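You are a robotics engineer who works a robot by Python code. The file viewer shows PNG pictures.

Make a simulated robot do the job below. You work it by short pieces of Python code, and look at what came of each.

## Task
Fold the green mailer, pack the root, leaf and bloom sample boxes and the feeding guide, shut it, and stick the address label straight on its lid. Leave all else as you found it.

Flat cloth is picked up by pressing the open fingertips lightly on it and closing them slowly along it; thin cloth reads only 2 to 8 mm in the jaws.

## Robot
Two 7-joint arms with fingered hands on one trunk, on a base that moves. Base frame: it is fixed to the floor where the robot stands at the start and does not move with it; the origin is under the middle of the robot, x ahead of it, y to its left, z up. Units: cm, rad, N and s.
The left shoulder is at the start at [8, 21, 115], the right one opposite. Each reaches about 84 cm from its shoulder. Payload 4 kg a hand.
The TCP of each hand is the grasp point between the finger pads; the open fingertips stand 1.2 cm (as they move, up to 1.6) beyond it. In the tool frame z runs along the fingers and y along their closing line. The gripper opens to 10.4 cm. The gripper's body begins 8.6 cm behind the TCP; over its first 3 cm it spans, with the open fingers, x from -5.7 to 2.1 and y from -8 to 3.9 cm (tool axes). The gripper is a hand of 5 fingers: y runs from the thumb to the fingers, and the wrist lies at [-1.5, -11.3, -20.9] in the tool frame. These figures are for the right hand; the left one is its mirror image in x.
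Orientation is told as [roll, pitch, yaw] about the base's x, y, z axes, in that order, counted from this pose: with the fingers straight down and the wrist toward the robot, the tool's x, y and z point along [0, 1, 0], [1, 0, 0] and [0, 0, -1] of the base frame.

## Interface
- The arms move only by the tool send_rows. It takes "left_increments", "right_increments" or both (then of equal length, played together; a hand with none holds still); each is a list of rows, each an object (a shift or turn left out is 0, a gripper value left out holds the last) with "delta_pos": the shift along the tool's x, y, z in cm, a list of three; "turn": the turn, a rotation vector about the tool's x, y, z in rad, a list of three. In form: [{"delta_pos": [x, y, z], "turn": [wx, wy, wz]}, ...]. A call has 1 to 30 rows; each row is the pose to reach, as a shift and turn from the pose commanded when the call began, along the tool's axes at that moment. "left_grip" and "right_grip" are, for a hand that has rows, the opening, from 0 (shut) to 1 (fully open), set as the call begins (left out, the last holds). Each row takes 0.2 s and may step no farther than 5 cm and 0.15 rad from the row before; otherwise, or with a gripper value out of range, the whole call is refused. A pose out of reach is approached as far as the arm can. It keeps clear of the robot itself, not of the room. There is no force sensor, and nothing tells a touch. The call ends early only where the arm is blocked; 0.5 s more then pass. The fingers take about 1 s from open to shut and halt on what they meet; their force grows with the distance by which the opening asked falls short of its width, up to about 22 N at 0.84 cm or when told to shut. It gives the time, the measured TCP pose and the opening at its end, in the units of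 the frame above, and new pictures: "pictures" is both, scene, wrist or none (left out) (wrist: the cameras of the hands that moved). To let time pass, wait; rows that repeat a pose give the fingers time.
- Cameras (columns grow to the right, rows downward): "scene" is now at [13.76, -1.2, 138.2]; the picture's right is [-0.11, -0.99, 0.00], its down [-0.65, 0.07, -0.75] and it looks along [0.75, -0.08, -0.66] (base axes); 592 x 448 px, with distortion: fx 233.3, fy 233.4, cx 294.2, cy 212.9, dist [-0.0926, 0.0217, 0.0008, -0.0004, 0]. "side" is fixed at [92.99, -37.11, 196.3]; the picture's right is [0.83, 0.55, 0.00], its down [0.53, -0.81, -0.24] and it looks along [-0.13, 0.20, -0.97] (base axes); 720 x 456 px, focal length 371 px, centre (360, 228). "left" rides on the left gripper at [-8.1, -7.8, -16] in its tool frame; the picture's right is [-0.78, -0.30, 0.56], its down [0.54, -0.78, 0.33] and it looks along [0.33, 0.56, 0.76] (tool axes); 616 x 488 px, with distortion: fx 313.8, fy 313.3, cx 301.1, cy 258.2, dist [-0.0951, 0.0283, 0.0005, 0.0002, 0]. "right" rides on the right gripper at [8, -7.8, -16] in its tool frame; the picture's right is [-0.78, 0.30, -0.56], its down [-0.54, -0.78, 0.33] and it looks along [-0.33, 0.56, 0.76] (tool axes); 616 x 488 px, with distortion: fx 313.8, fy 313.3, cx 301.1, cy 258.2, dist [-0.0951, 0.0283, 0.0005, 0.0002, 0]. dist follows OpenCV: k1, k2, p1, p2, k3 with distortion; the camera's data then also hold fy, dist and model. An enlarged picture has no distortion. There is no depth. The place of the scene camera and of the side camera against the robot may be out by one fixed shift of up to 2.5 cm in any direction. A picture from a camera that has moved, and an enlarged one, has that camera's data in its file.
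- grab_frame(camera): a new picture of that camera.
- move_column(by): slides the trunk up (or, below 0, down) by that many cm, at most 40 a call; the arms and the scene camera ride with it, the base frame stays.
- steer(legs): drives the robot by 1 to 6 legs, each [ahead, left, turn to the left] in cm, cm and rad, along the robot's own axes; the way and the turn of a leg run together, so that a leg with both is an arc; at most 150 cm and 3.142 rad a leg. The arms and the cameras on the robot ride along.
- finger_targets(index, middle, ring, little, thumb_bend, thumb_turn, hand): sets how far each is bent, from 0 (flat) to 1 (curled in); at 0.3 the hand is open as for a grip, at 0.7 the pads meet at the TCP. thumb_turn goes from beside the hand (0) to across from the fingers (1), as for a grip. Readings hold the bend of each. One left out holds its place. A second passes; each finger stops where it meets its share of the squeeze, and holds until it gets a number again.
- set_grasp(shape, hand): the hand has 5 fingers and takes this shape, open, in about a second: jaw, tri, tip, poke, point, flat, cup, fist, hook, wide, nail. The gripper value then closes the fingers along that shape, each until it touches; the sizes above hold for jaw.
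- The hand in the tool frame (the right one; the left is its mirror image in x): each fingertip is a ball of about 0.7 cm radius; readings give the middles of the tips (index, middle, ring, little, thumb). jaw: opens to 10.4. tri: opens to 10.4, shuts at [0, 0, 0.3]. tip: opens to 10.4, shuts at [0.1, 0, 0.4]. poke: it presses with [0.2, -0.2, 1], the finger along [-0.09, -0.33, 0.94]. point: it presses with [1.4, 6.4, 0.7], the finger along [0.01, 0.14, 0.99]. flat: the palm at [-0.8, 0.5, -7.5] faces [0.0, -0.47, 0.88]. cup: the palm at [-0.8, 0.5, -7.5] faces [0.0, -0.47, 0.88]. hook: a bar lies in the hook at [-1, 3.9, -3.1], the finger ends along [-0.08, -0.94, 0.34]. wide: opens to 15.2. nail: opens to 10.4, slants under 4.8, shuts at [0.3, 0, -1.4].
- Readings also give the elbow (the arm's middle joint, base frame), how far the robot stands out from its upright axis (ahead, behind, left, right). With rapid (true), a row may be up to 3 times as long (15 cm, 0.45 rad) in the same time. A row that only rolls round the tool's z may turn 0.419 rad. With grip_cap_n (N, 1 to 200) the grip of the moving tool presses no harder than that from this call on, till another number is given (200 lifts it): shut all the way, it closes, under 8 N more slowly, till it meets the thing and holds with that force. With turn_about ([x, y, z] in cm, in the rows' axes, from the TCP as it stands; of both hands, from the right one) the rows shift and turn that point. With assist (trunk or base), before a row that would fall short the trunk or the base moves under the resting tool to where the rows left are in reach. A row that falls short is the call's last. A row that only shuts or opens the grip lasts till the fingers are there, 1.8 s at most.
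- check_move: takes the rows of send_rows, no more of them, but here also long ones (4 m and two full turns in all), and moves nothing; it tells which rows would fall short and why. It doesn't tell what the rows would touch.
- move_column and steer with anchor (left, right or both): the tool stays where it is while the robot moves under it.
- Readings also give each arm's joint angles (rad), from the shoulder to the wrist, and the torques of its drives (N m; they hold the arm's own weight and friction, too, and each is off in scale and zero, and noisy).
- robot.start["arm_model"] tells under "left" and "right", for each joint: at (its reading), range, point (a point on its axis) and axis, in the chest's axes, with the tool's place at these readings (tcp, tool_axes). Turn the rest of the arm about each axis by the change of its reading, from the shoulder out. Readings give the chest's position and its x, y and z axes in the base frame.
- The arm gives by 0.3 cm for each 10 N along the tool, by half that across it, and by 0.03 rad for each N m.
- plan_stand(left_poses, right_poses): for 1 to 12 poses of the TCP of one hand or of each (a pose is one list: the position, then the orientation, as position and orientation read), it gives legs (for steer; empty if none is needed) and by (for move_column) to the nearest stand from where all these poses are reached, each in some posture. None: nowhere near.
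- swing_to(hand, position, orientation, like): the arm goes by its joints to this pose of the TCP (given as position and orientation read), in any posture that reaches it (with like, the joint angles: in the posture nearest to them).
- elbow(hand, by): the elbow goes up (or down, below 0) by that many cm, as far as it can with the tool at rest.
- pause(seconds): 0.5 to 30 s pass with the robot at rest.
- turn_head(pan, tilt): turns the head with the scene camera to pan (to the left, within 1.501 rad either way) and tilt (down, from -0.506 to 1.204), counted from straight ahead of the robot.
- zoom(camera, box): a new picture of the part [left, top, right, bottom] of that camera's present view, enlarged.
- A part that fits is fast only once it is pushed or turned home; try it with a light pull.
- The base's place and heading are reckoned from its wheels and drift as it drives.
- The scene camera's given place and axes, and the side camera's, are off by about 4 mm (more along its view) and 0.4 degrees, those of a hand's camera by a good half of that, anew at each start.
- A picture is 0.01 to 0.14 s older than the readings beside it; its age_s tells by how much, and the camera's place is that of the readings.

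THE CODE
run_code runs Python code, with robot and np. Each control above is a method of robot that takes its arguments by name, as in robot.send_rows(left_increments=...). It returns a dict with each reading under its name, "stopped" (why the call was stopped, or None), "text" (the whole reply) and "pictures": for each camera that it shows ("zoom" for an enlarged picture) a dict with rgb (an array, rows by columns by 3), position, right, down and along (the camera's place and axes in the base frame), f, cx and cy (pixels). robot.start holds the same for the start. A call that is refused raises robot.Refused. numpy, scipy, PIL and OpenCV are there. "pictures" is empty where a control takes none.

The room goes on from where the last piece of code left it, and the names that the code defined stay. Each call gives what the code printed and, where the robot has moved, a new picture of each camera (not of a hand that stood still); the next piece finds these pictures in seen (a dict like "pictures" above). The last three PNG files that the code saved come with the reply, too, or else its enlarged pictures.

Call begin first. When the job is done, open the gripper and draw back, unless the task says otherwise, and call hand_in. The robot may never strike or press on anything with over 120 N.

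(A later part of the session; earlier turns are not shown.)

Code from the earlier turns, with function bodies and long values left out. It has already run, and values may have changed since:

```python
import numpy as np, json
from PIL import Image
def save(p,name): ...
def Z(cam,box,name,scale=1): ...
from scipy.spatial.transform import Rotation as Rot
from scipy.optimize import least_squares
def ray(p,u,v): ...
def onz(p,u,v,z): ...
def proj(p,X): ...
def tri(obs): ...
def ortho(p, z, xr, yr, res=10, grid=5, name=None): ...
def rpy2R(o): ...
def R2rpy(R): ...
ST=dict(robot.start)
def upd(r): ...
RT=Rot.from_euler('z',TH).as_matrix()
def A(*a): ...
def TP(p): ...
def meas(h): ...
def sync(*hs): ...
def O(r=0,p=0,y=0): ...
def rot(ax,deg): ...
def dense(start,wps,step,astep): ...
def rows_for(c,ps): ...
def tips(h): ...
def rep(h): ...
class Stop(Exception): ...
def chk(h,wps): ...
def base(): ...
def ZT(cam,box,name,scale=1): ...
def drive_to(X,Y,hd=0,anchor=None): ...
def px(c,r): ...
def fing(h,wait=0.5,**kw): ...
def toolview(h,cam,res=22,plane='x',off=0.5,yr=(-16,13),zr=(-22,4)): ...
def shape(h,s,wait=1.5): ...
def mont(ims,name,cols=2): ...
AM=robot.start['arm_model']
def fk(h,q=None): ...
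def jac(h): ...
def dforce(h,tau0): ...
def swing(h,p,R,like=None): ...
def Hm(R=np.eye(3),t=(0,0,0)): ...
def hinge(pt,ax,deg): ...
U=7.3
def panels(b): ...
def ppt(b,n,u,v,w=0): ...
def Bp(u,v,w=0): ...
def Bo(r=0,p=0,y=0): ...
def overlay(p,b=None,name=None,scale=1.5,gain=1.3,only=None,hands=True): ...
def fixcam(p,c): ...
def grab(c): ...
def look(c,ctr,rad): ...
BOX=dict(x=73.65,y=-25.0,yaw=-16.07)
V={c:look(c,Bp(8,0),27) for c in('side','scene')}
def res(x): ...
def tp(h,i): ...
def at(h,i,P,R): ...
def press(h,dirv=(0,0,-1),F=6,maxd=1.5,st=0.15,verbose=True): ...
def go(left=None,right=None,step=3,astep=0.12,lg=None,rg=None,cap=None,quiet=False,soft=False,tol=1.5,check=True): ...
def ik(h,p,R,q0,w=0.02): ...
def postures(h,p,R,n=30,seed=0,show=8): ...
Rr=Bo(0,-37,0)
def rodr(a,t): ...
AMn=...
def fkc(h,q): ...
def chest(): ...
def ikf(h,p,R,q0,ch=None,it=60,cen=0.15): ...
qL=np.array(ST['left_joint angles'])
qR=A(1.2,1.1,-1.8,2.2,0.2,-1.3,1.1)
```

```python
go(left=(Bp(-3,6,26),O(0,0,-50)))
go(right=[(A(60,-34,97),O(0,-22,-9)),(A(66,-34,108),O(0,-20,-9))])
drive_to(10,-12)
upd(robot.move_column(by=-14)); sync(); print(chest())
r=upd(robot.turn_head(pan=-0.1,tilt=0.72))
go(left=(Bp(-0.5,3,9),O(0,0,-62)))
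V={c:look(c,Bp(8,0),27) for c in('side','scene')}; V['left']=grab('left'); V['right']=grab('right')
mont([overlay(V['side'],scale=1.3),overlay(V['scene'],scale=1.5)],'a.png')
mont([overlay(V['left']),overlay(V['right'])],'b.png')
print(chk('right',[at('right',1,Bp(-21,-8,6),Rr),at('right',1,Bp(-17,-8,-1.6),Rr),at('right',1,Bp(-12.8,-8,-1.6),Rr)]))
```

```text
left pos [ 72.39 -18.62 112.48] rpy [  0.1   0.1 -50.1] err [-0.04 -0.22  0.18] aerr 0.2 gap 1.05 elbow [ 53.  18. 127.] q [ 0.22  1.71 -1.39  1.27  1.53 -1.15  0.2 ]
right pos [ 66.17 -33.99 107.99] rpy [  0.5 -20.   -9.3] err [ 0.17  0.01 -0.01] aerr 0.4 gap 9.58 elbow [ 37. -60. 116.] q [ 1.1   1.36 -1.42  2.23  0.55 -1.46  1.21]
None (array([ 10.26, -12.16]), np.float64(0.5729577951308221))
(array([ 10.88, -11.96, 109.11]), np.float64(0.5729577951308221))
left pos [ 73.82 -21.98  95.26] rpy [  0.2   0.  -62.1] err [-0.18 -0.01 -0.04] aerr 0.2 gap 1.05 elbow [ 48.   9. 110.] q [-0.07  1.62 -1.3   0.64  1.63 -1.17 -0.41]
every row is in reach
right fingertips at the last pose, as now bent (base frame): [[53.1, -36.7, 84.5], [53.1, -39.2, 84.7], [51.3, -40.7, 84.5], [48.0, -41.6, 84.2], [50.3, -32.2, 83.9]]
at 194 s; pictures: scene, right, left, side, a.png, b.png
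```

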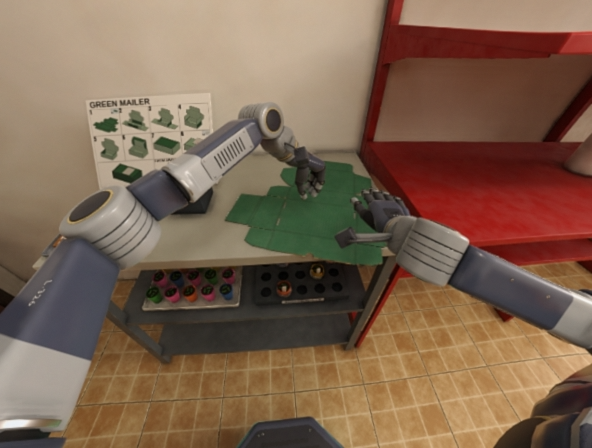

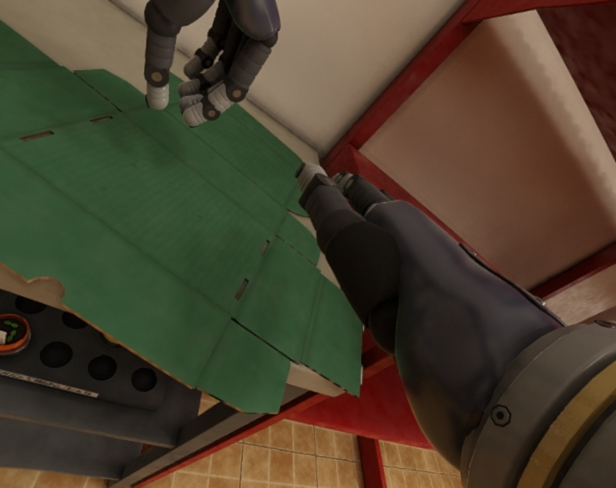

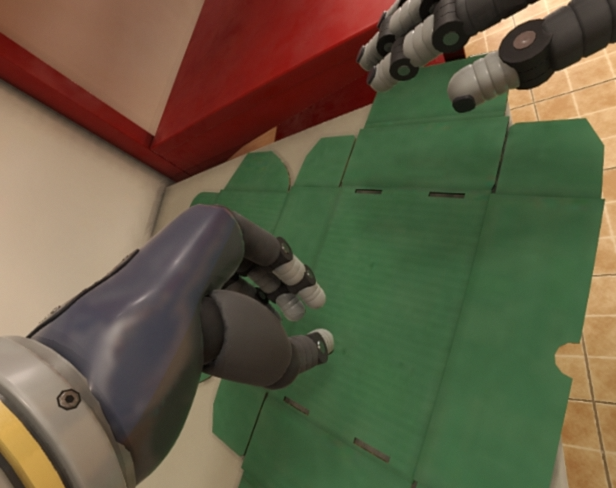

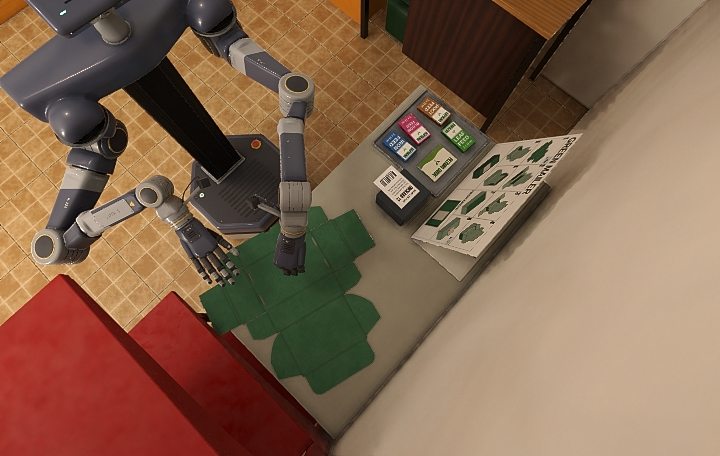

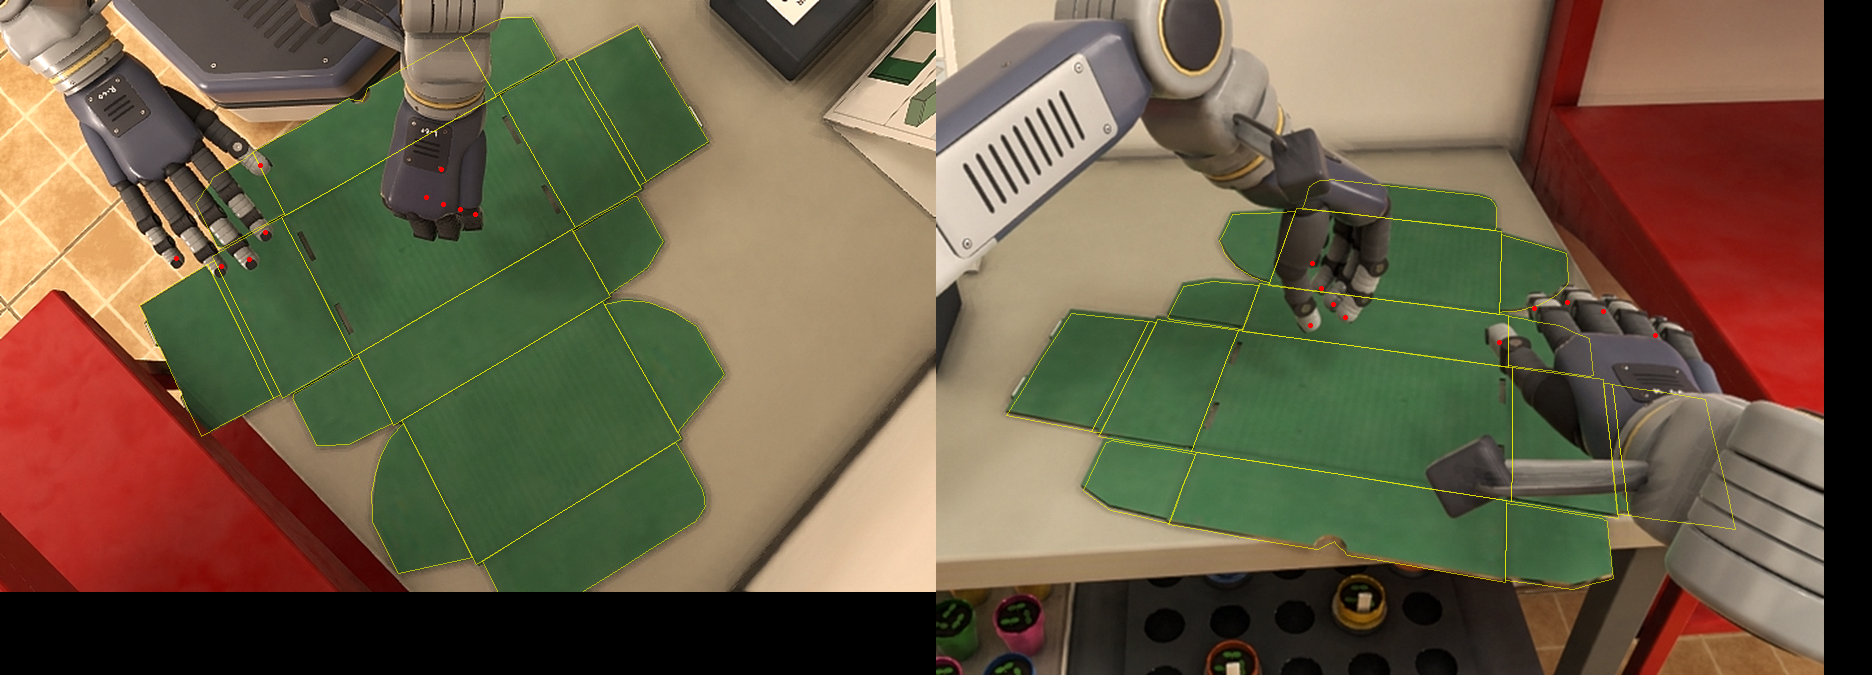

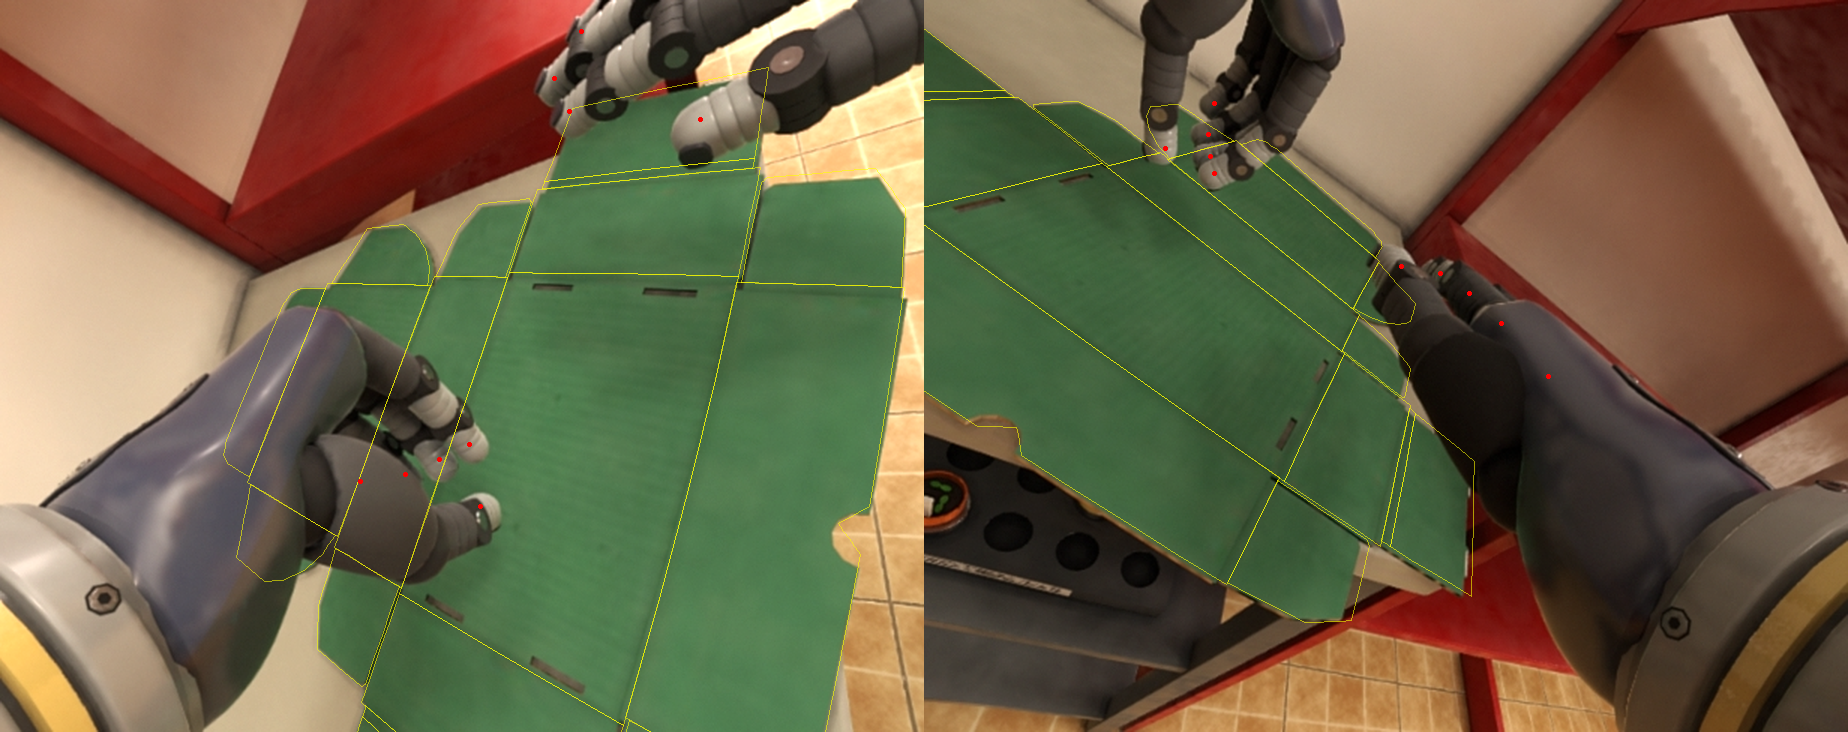

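```python
go(left=(Bp(-0.5,3,1.7),O(0,0,-62)),step=2)
press('left',F=8)
go(right=[at('right',1,Bp(-21,-8,6),Rr),at('right',1,Bp(-17,-8,-1.6),Rr)])
go(right=[at('right',1,Bp(-12.9,-8,-1.6),Rr)],step=1.5)
print(tips('right'))
def farc(th,r,v,off=0.85):
    t=np.radians(th); return Bp(-U-r*np.cos(t)-off*np.sin(t),v,r*np.sin(t)-off*np.cos(t))
tauR=np.array(ST['right_joint torques']); tauL=np.array(ST['left_joint torques'])
go(right=[at('right',1,farc(th,r_,-8),Rr) for th,r_ in((0,5.6),(10,5.4),(20,5.1),(30,5.0),(45,5.0))],step=0.8)
print(dforce('right',tauR),dforce('left',tauL),ST['right_fingertips'])
def views(b=None,cams=('side','scene'),ctr=None,rad=22,name='a.png',ov=True,sc=1.0):
    global V
    ims=[]
    for c in cams:
        V[c]=look(c,Bp(3,0,3) if ctr is None else ctr,rad) if c in('side','scene') else grab(c)
        ims.append(overlay(V[c],b,scale=sc*{'side':1.3,'scene':1.5}.get(c,1.4),only=None if ov else [],hands=ov))
    mont(ims,name)
BOX['F']=45; views()
```

```text
left pos [ 74.05 -22.1   87.95] rpy [  0.2   0.1 -61.9] err [ 0.05 -0.12 -0.05] aerr 0.2 gap 1.05 elbow [ 48.   9. 107.] q [-0.07  1.5  -1.35  0.67  1.61 -1.04 -0.44]
left press [(0.15, -0.2), (0.3, 0.1), (0.45, 0.8), (0.6, 3.8), (0.75, 6.1), (0.9, 12.4)] tips z [87.13 87.2  87.59 88.79 87.24]
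right pos [ 48.41 -25.18  76.58] rpy [ -0.1 -37.1 -16.3] err [-0.05 -0.16 -0.16] aerr 0.3 gap 9.58 elbow [ 27. -50.  86.] q [ 1.09  0.65 -2.54  2.08 -0.92 -1.8   1.69]
right pos [ 52.4  -26.31  76.66] rpy [ -0.1 -37.  -16.3] err [-0.   -0.15 -0.08] aerr 0.2 gap 9.58 elbow [ 27. -51.  87.] q [ 1.1   0.69 -2.4   2.04 -0.84 -1.66  1.67]
[[ 58.67 -26.88  84.41]
 [ 59.03 -29.29  84.62]
 [ 57.63 -31.05  84.47]
 [ 54.38 -32.61  84.07]
 [ 55.   -22.92  83.75]]
right pos [ 53.66 -26.77  81.22] rpy [  0.5 -36.8 -16.9] err [-0.15 -0.21 -0.05] aerr 0.7 gap 9.58 elbow [ 27. -51.  87.] q [ 1.08  0.69 -2.24  2.15 -0.77 -1.66  1.51]
[-6.34 -2.7  -1.67] [0.65 0.33 3.28] [[1.06, 9.57, -2.41], [-1.16, 10.15, -1.64], [-3.33, 9.75, -2.4], [-5.5, 7.38, -3.71], [3.98, 5.5, -4.74]]
at 205 s; pictures: scene, right, left, side, a.png
```

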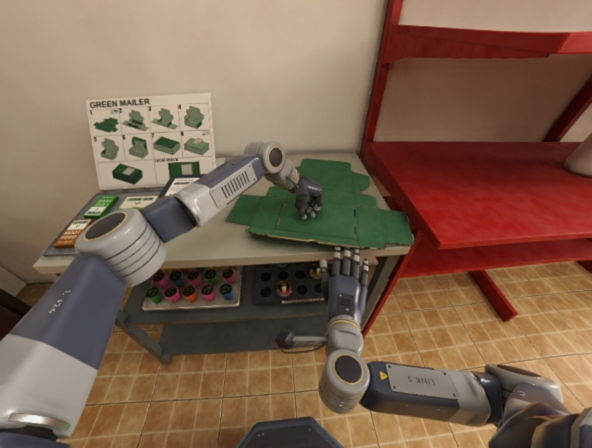

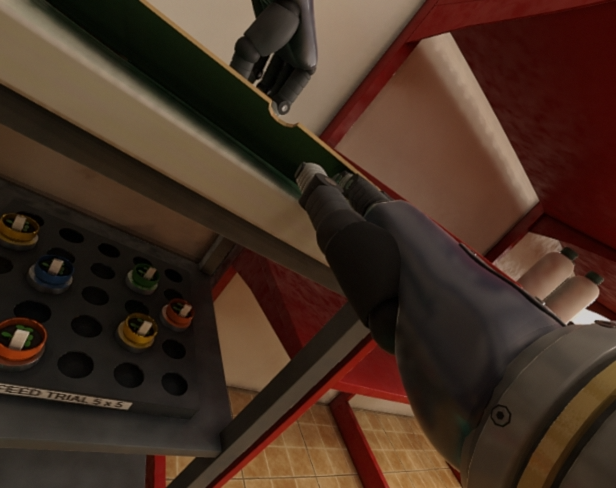

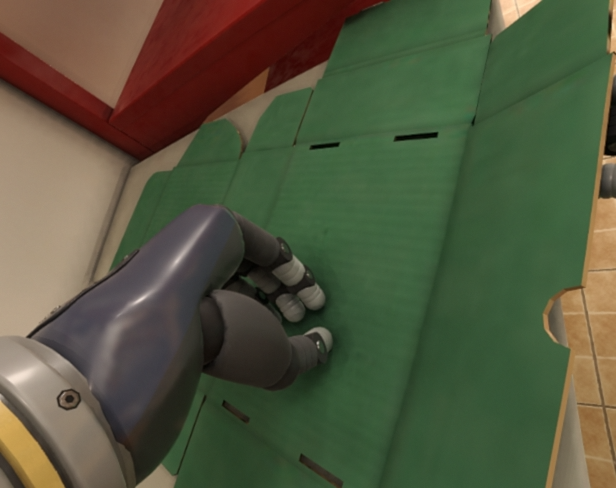

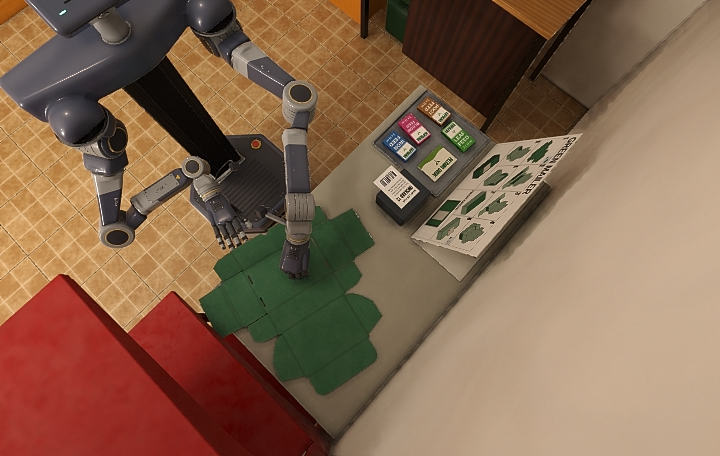

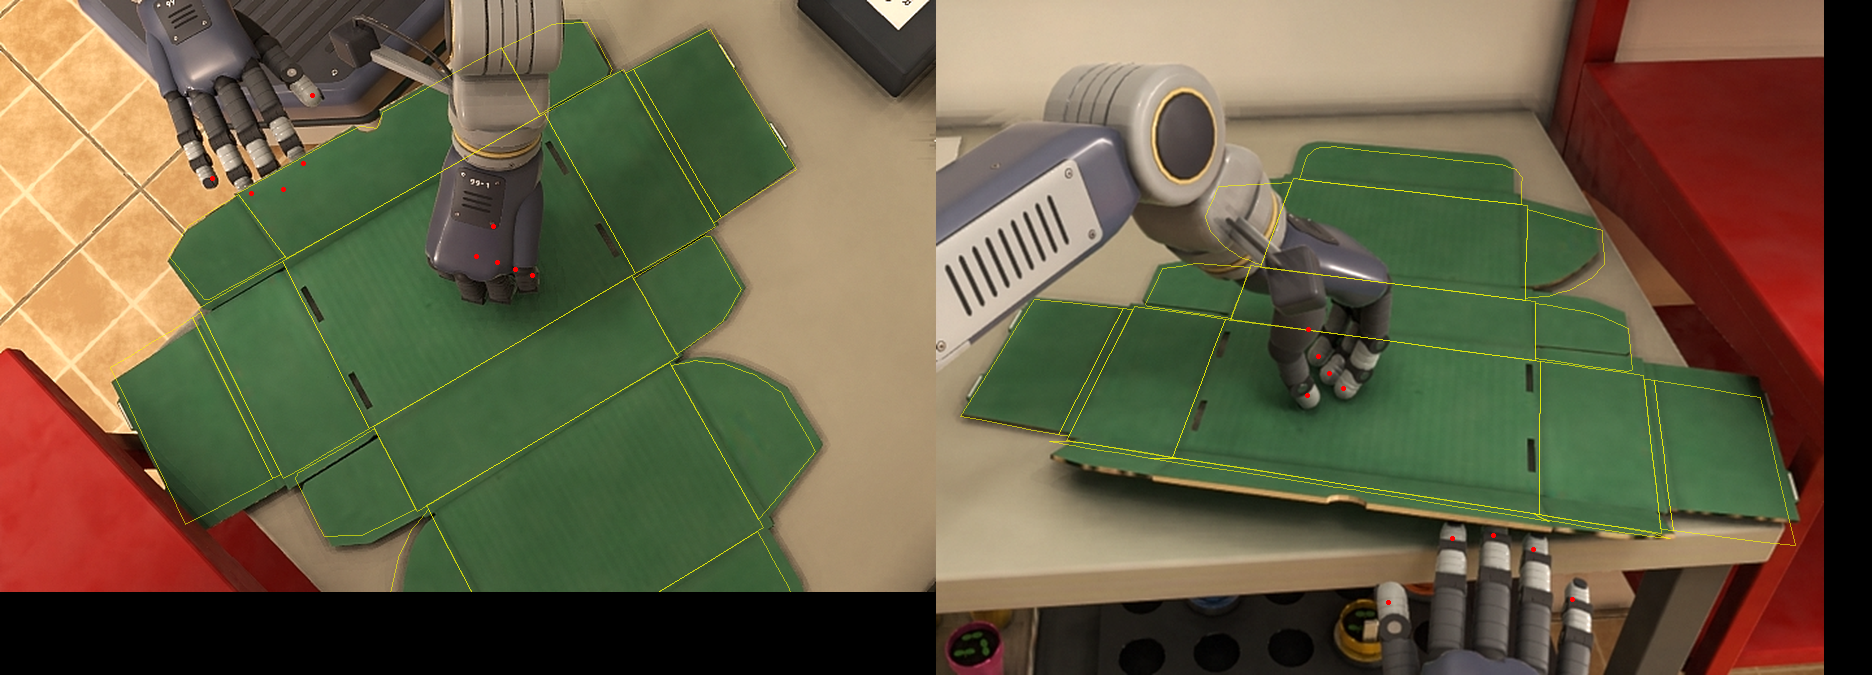

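```python
go(right=[at('right',1,farc(25,5.6,-8),Rr),at('right',1,Bp(-17,-8,0),Rr)],step=1.0)
go(right=[at('right',1,Bp(-18,-4,6),Bo(0,-30,0))])
BOX['F']=20; views(cams=('side','scene','left','right'))
```

```text
right pos [ 48.52 -24.87  78.82] rpy [  0.1 -37.2 -16.4] err [-0.06  0.02 -0.06] aerr 0.3 gap 9.58 elbow [ 27. -50.  86.] q [ 1.06  0.65 -2.48  2.13 -0.92 -1.82  1.62]
right pos [ 47.47 -20.69  85.27] rpy [ -0.1 -29.8 -16.5] err [-0.08 -0.09 -0.07] aerr 0.5 gap 9.58 elbow [ 23. -41.  80.] q [ 0.85  0.27 -2.05  2.27 -0.98 -1.85  1.09]
at 208 s; pictures: scene, right, side, a.png
```

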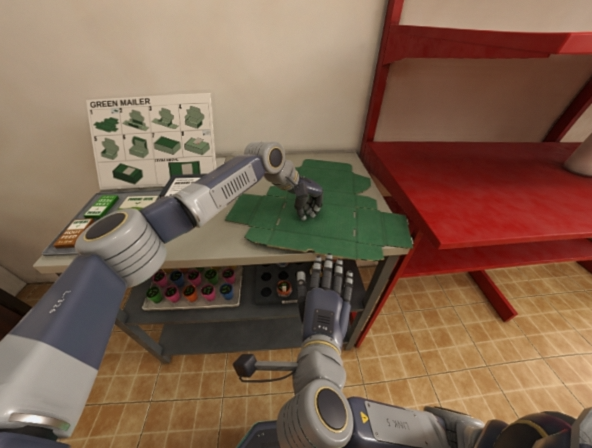

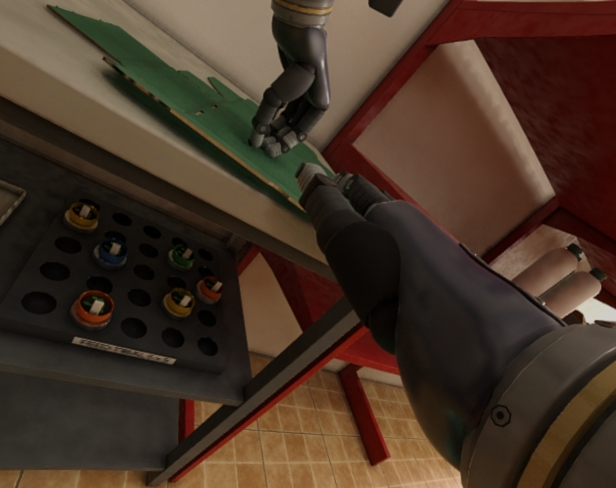

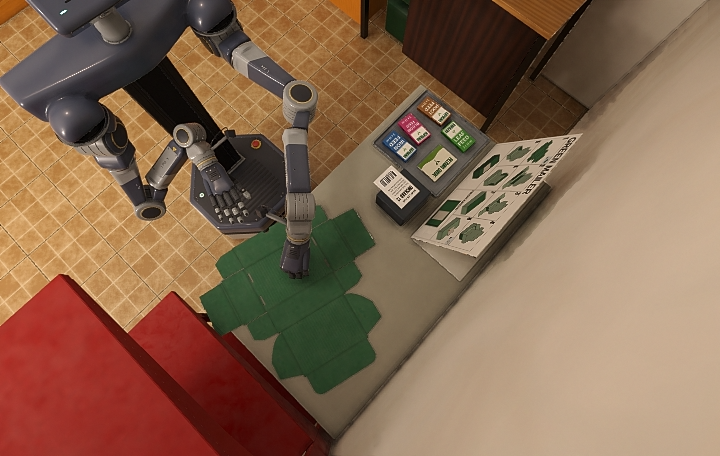

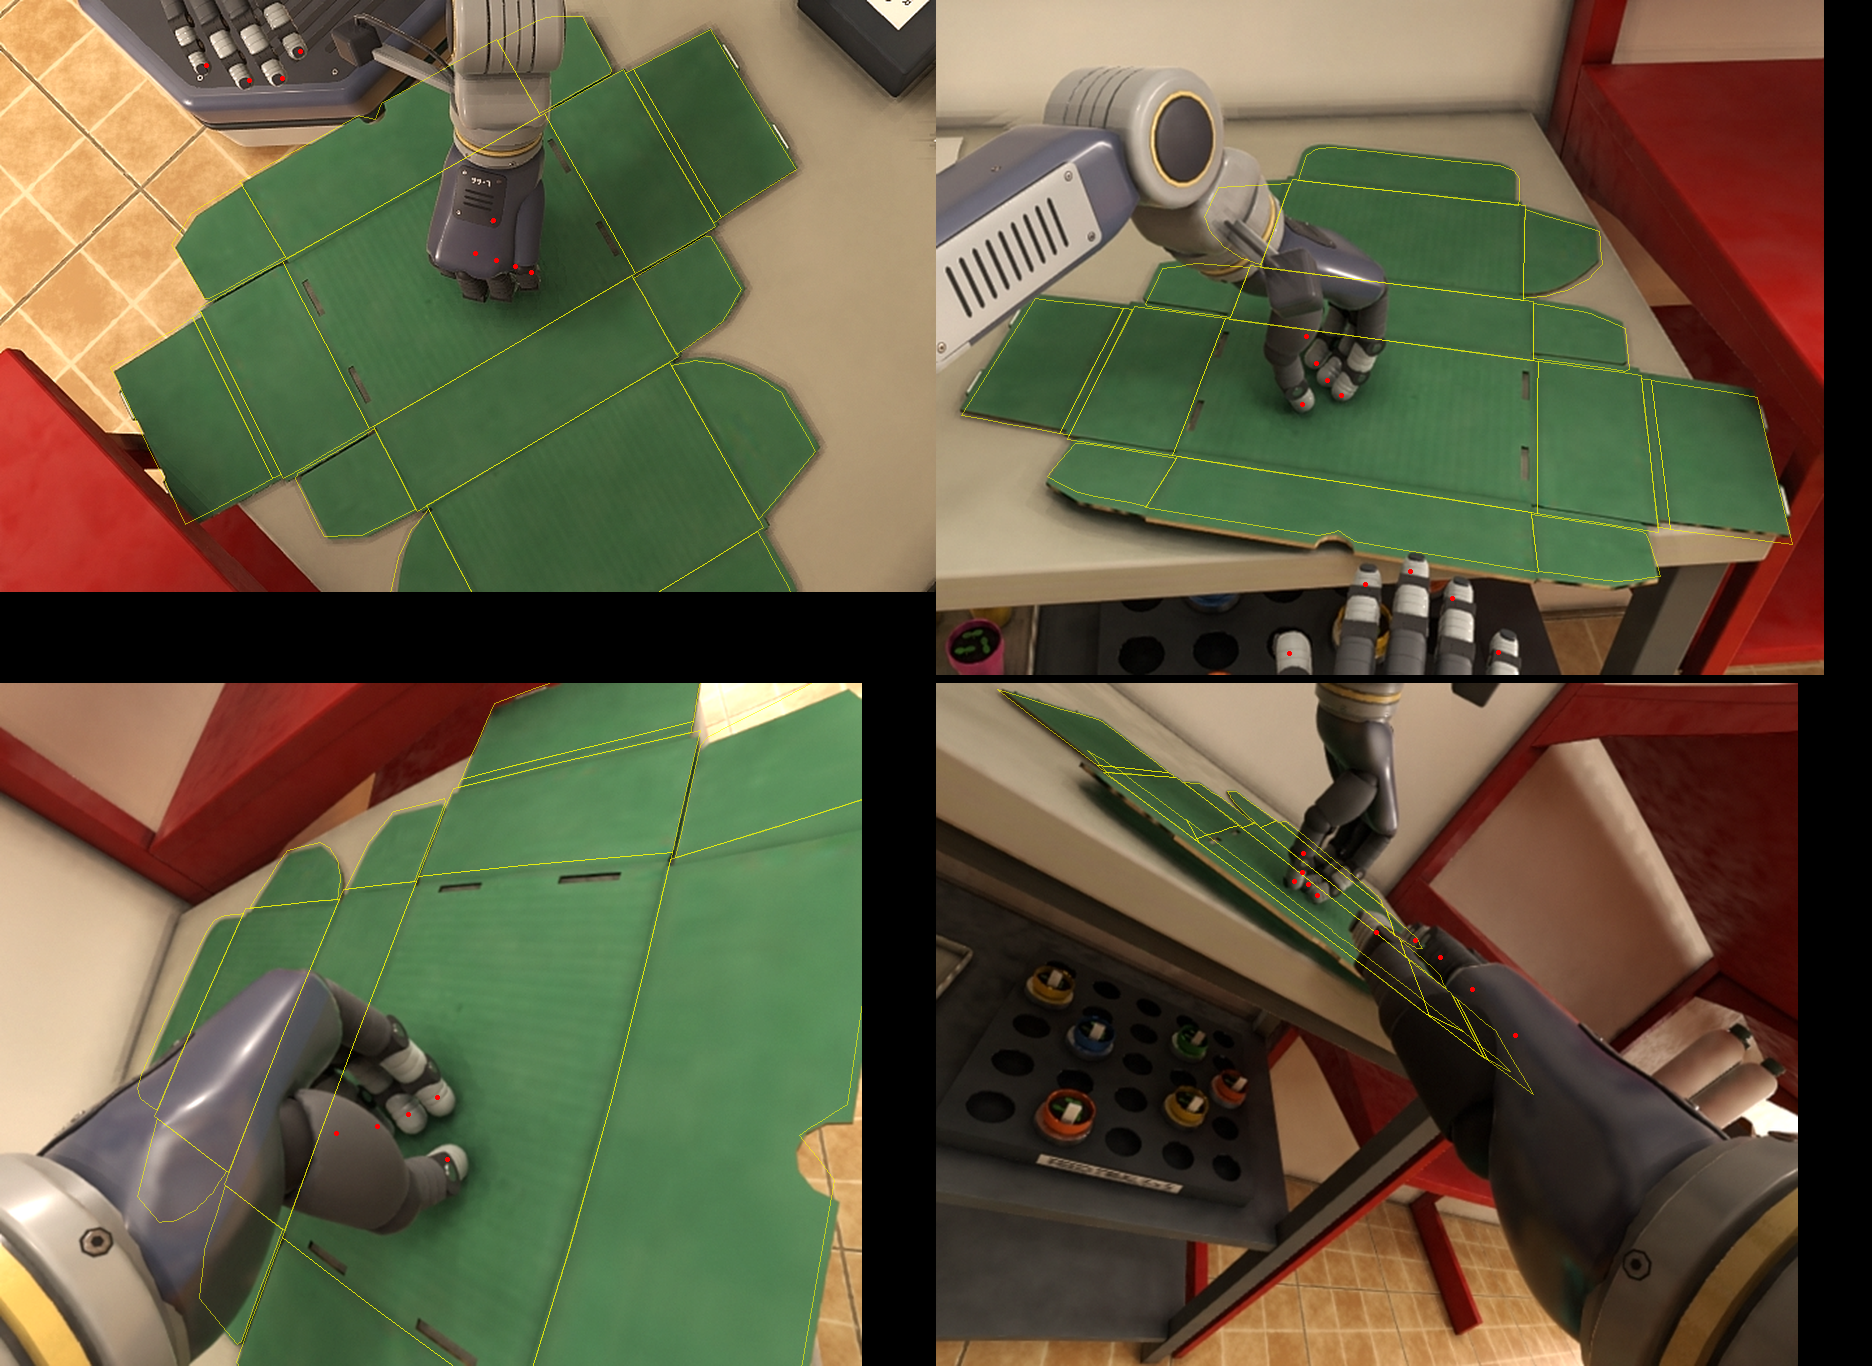

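```python
BOX['F']=13
Rl=O(0,0,-62)
go(left=[(Bp(-0.5,3,2.2),Rl),(Bp(-1.3,-1.5,2.2),Rl),(Bp(-1.3,-1.5,1.6),Rl)],step=2)
press('left',F=13)
Rr=Bo(0,-35,0)
go(right=[at('right',1,Bp(-17,-3,-0.2),Rr)])
go(right=[at('right',1,Bp(-13.4,-3,-0.2),Rr),at('right',1,Bp(-13.2,-3,1.0),Rr)],step=0.8)
print(tips('right'))
tauR=np.array(ST['right_joint torques']); tauL=np.array(ST['left_joint torques'])
go(right=[at('right',1,farc(th,r_,-3),Bo(0,pt,0)) for th,r_,pt in((25,5.6,-35),(35,5.3,-35),(45,5.2,-33),(60,5.2,-30),(75,5.2,-27),(90,5.2,-25),(100,5.2,-25))],step=0.8)
print(dforce('right',tauR),dforce('left',tauL),ST['right_fingertips'])
BOX['F']=97; views(cams=('side','scene','left','right'))
```

```text
left pos [ 71.81 -26.09  87.93] rpy [  0.2   0.1 -62. ] err [-0.18 -0.    0.03] aerr 0.3 gap 1.33 elbow [ 48.   7. 107.] q [-0.13  1.51 -1.42  0.69  1.61 -1.   -0.33]
left press [(0.15, 1.2), (0.3, 1.6), (0.45, 3.1), (0.6, 5.2), (0.75, 10.5), (0.9, 13.3)] tips z [87.07 87.11 87.49 88.68 87.17]
right pos [ 49.46 -20.15  78.45] rpy [  0.1 -35.  -15.9] err [ 0.06 -0.05  0.01] aerr 0.2 gap 9.58 elbow [ 26. -45.  83.] q [ 0.92  0.46 -2.27  2.04 -0.93 -1.79  1.48]
right pos [ 52.97 -21.22  79.59] rpy [  0.  -34.8 -15.8] err [-0.08 -0.07 -0.05] aerr 0.3 gap 9.58 elbow [ 26. -45.  83.] q [ 0.94  0.46 -2.12  2.04 -0.87 -1.67  1.39]
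[[ 59.47 -21.94  87.11]
 [ 59.96 -24.24  87.03]
 [ 58.42 -26.1   87.05]
 [ 55.27 -27.59  86.85]
 [ 55.8  -17.89  86.62]]
right pos [ 57.66 -22.71  85.48] rpy [  0.  -24.8 -16.4] err [-0.12 -0.2  -0.04] aerr 0.4 gap 9.58 elbow [ 29. -41.  82.] q [ 0.52  0.47 -1.33  2.1  -0.52 -1.71  0.99]
[-10.16  -2.75  -3.88] [ 3.32 -3.72 -0.41] [[1.08, 9.58, -2.5], [-1.0, 10.8, -2.18], [-3.21, 9.65, -2.38], [-5.5, 7.38, -3.71], [3.98, 5.5, -4.74]]
at 220 s; pictures: scene, right, left, side, a.png
```

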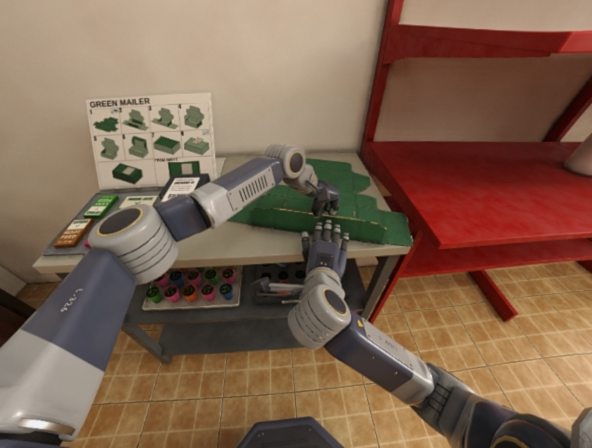

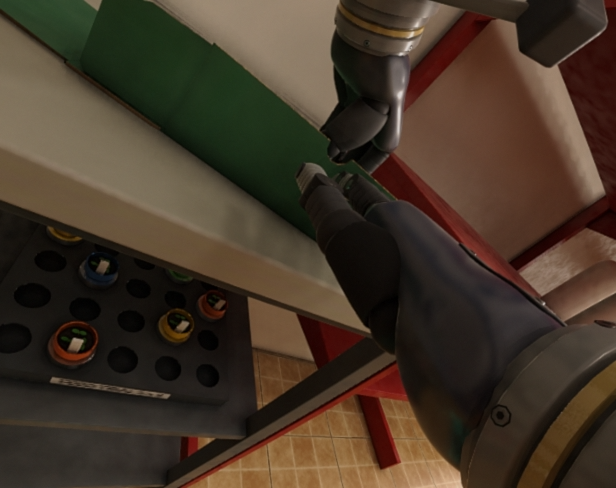

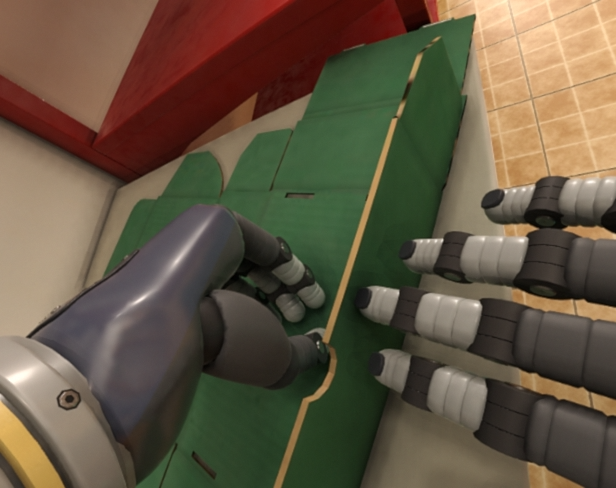

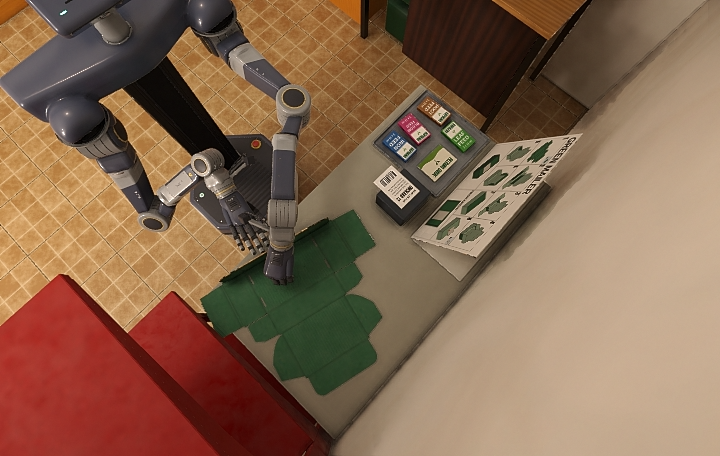

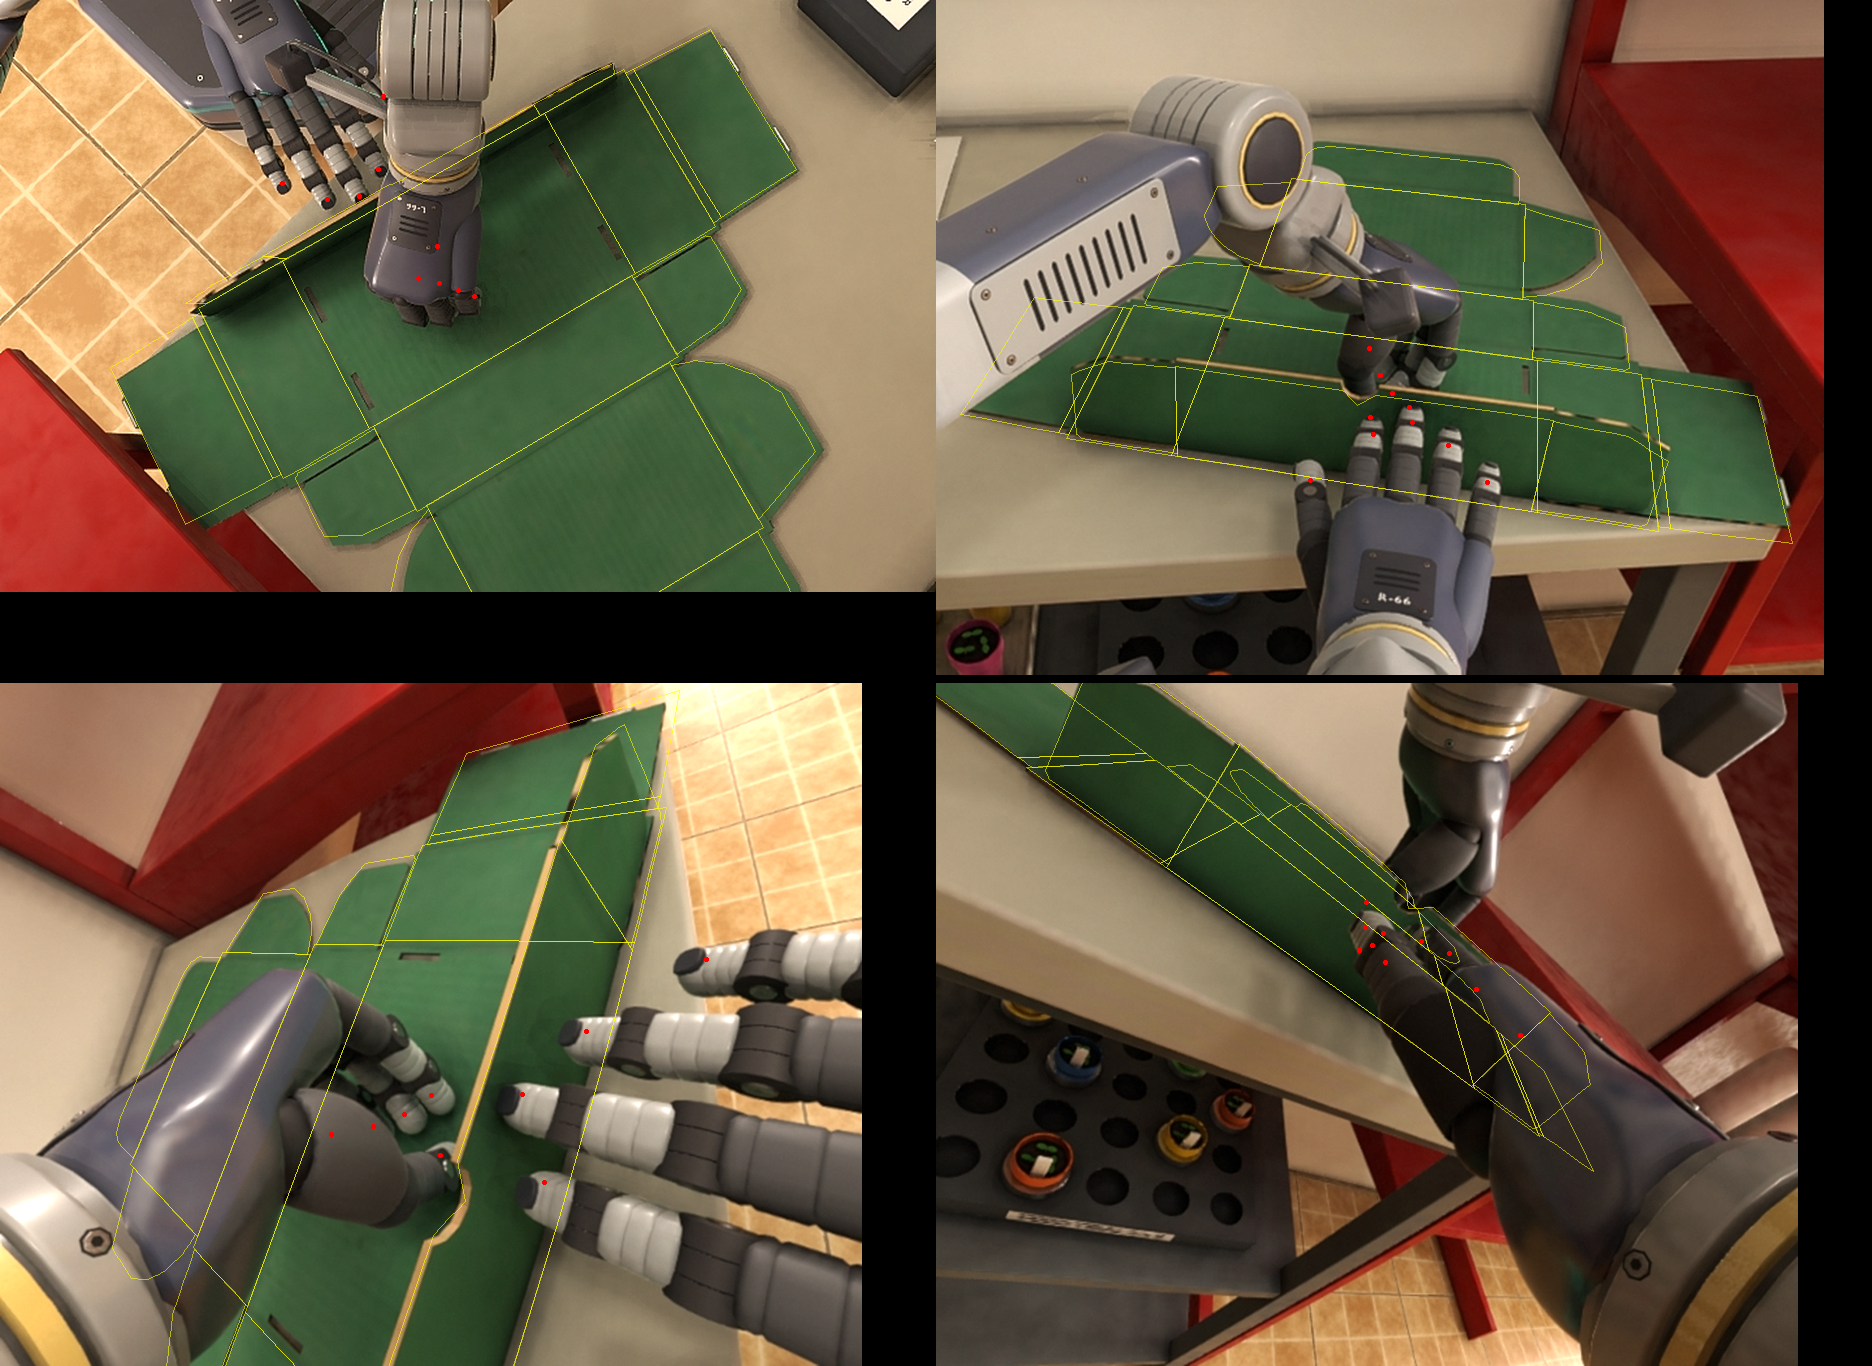

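```python
LAY=[]
def views(b=None,cams=('side','scene','left','right'),ctr=None,rad=22,name='a.png',ov=True,fresh=True,only=None):
    global V,LAY
    ims=[];LAY=[]
    for k,c in enumerate(cams):
        if fresh: V[c]=look(c,Bp(3,0,3) if ctr is None else ctr,rad) if c in('side','scene') else grab(c)
        sc={'side':1.25,'scene':1.5}.get(c,1.4)
        ims.append(overlay(V[c],b,scale=sc,only=only if ov else [],hands=ov)); LAY.append((c,sc))
    W=900;H=690
    M=Image.new('RGB',(W*min(2,len(ims)),H*((len(ims)+1)//2)))
    for k,i in enumerate(ims): M.paste(i,((k%2)*W,(k//2)*H))
    M.save(name)
def pick(x,y):
    k=int(x//900)+2*int(y//690); c,sc=LAY[k]; return V[c],(x%900+.5)/sc-.5,(y%690+.5)/sc-.5
def fitbox(keys,picks,b=None,prior=0.01):
    b=b or BOX; x0=np.array([b.get(k,0.) for k in keys],float)
    def f(x):
        bb=dict(b); bb.update(zip(keys,x)); P=panels(bb); r=[]
        for (px_,py_),n,uv in picks:
            p,u,v=pick(px_,py_); X=(P[n][0]@A(uv[0],uv[1],0,1))[:3]; o,d=ray(p,u,v); e=(X-o)-d*((X-o)@d); r+=list(e)
        return np.concatenate([r,prior*0.1*(x-x0)])
    s=least_squares(f,x0); b.update({k:round(float(v),2) for k,v in zip(keys,s.x)})
    print({k:b[k] for k in keys},'res',np.linalg.norm(s.fun[:3*len(picks)].reshape(-1,3),axis=1))
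go(right=[at('right',1,farc(60,5.2,-3),Bo(0,-25,0)),at('right',1,Bp(-16,-8,9),Bo(0,-22,0))],step=1.5)
go(left=[(Bp(0,-1.5,4),Rl),(Bp(1,2,13),Rl),(A(64,2,103),O(0,-10,-20))],step=2)
go(right=(A(56,-36,98),O(0,-10,-5)))
BOX.update(F=78,yaw=-15,x=73.9); views()
```

```text
right pos [ 47.36 -24.91  89.43] rpy [ -0.2 -22.2 -16.4] err [-0.14 -0.16  0.2 ] aerr 0.5 gap 9.58 elbow [ 23. -37.  79.] q [ 0.43  0.2  -1.33  2.45 -0.81 -1.91  0.7 ]
left pos [ 63.88   1.97 103.04] rpy [ -0.2 -10.1 -20.2] err [-0.12 -0.03  0.04] aerr 0.4 gap 1.18 elbow [ 35.  33. 113.] q [ 0.88  1.74 -1.23  1.78  1.35 -1.19  0.64]
right pos [ 55.75 -36.03  97.91] rpy [  0.2 -10.   -5.1] err [-0.25 -0.03 -0.09] aerr 0.2 gap 9.58 elbow [ 39. -19.  92.] q [-0.53  1.03  0.76  2.21 -0.59 -2.02 -0.68]
at 230 s; pictures: scene, right, left, side, a.png
```

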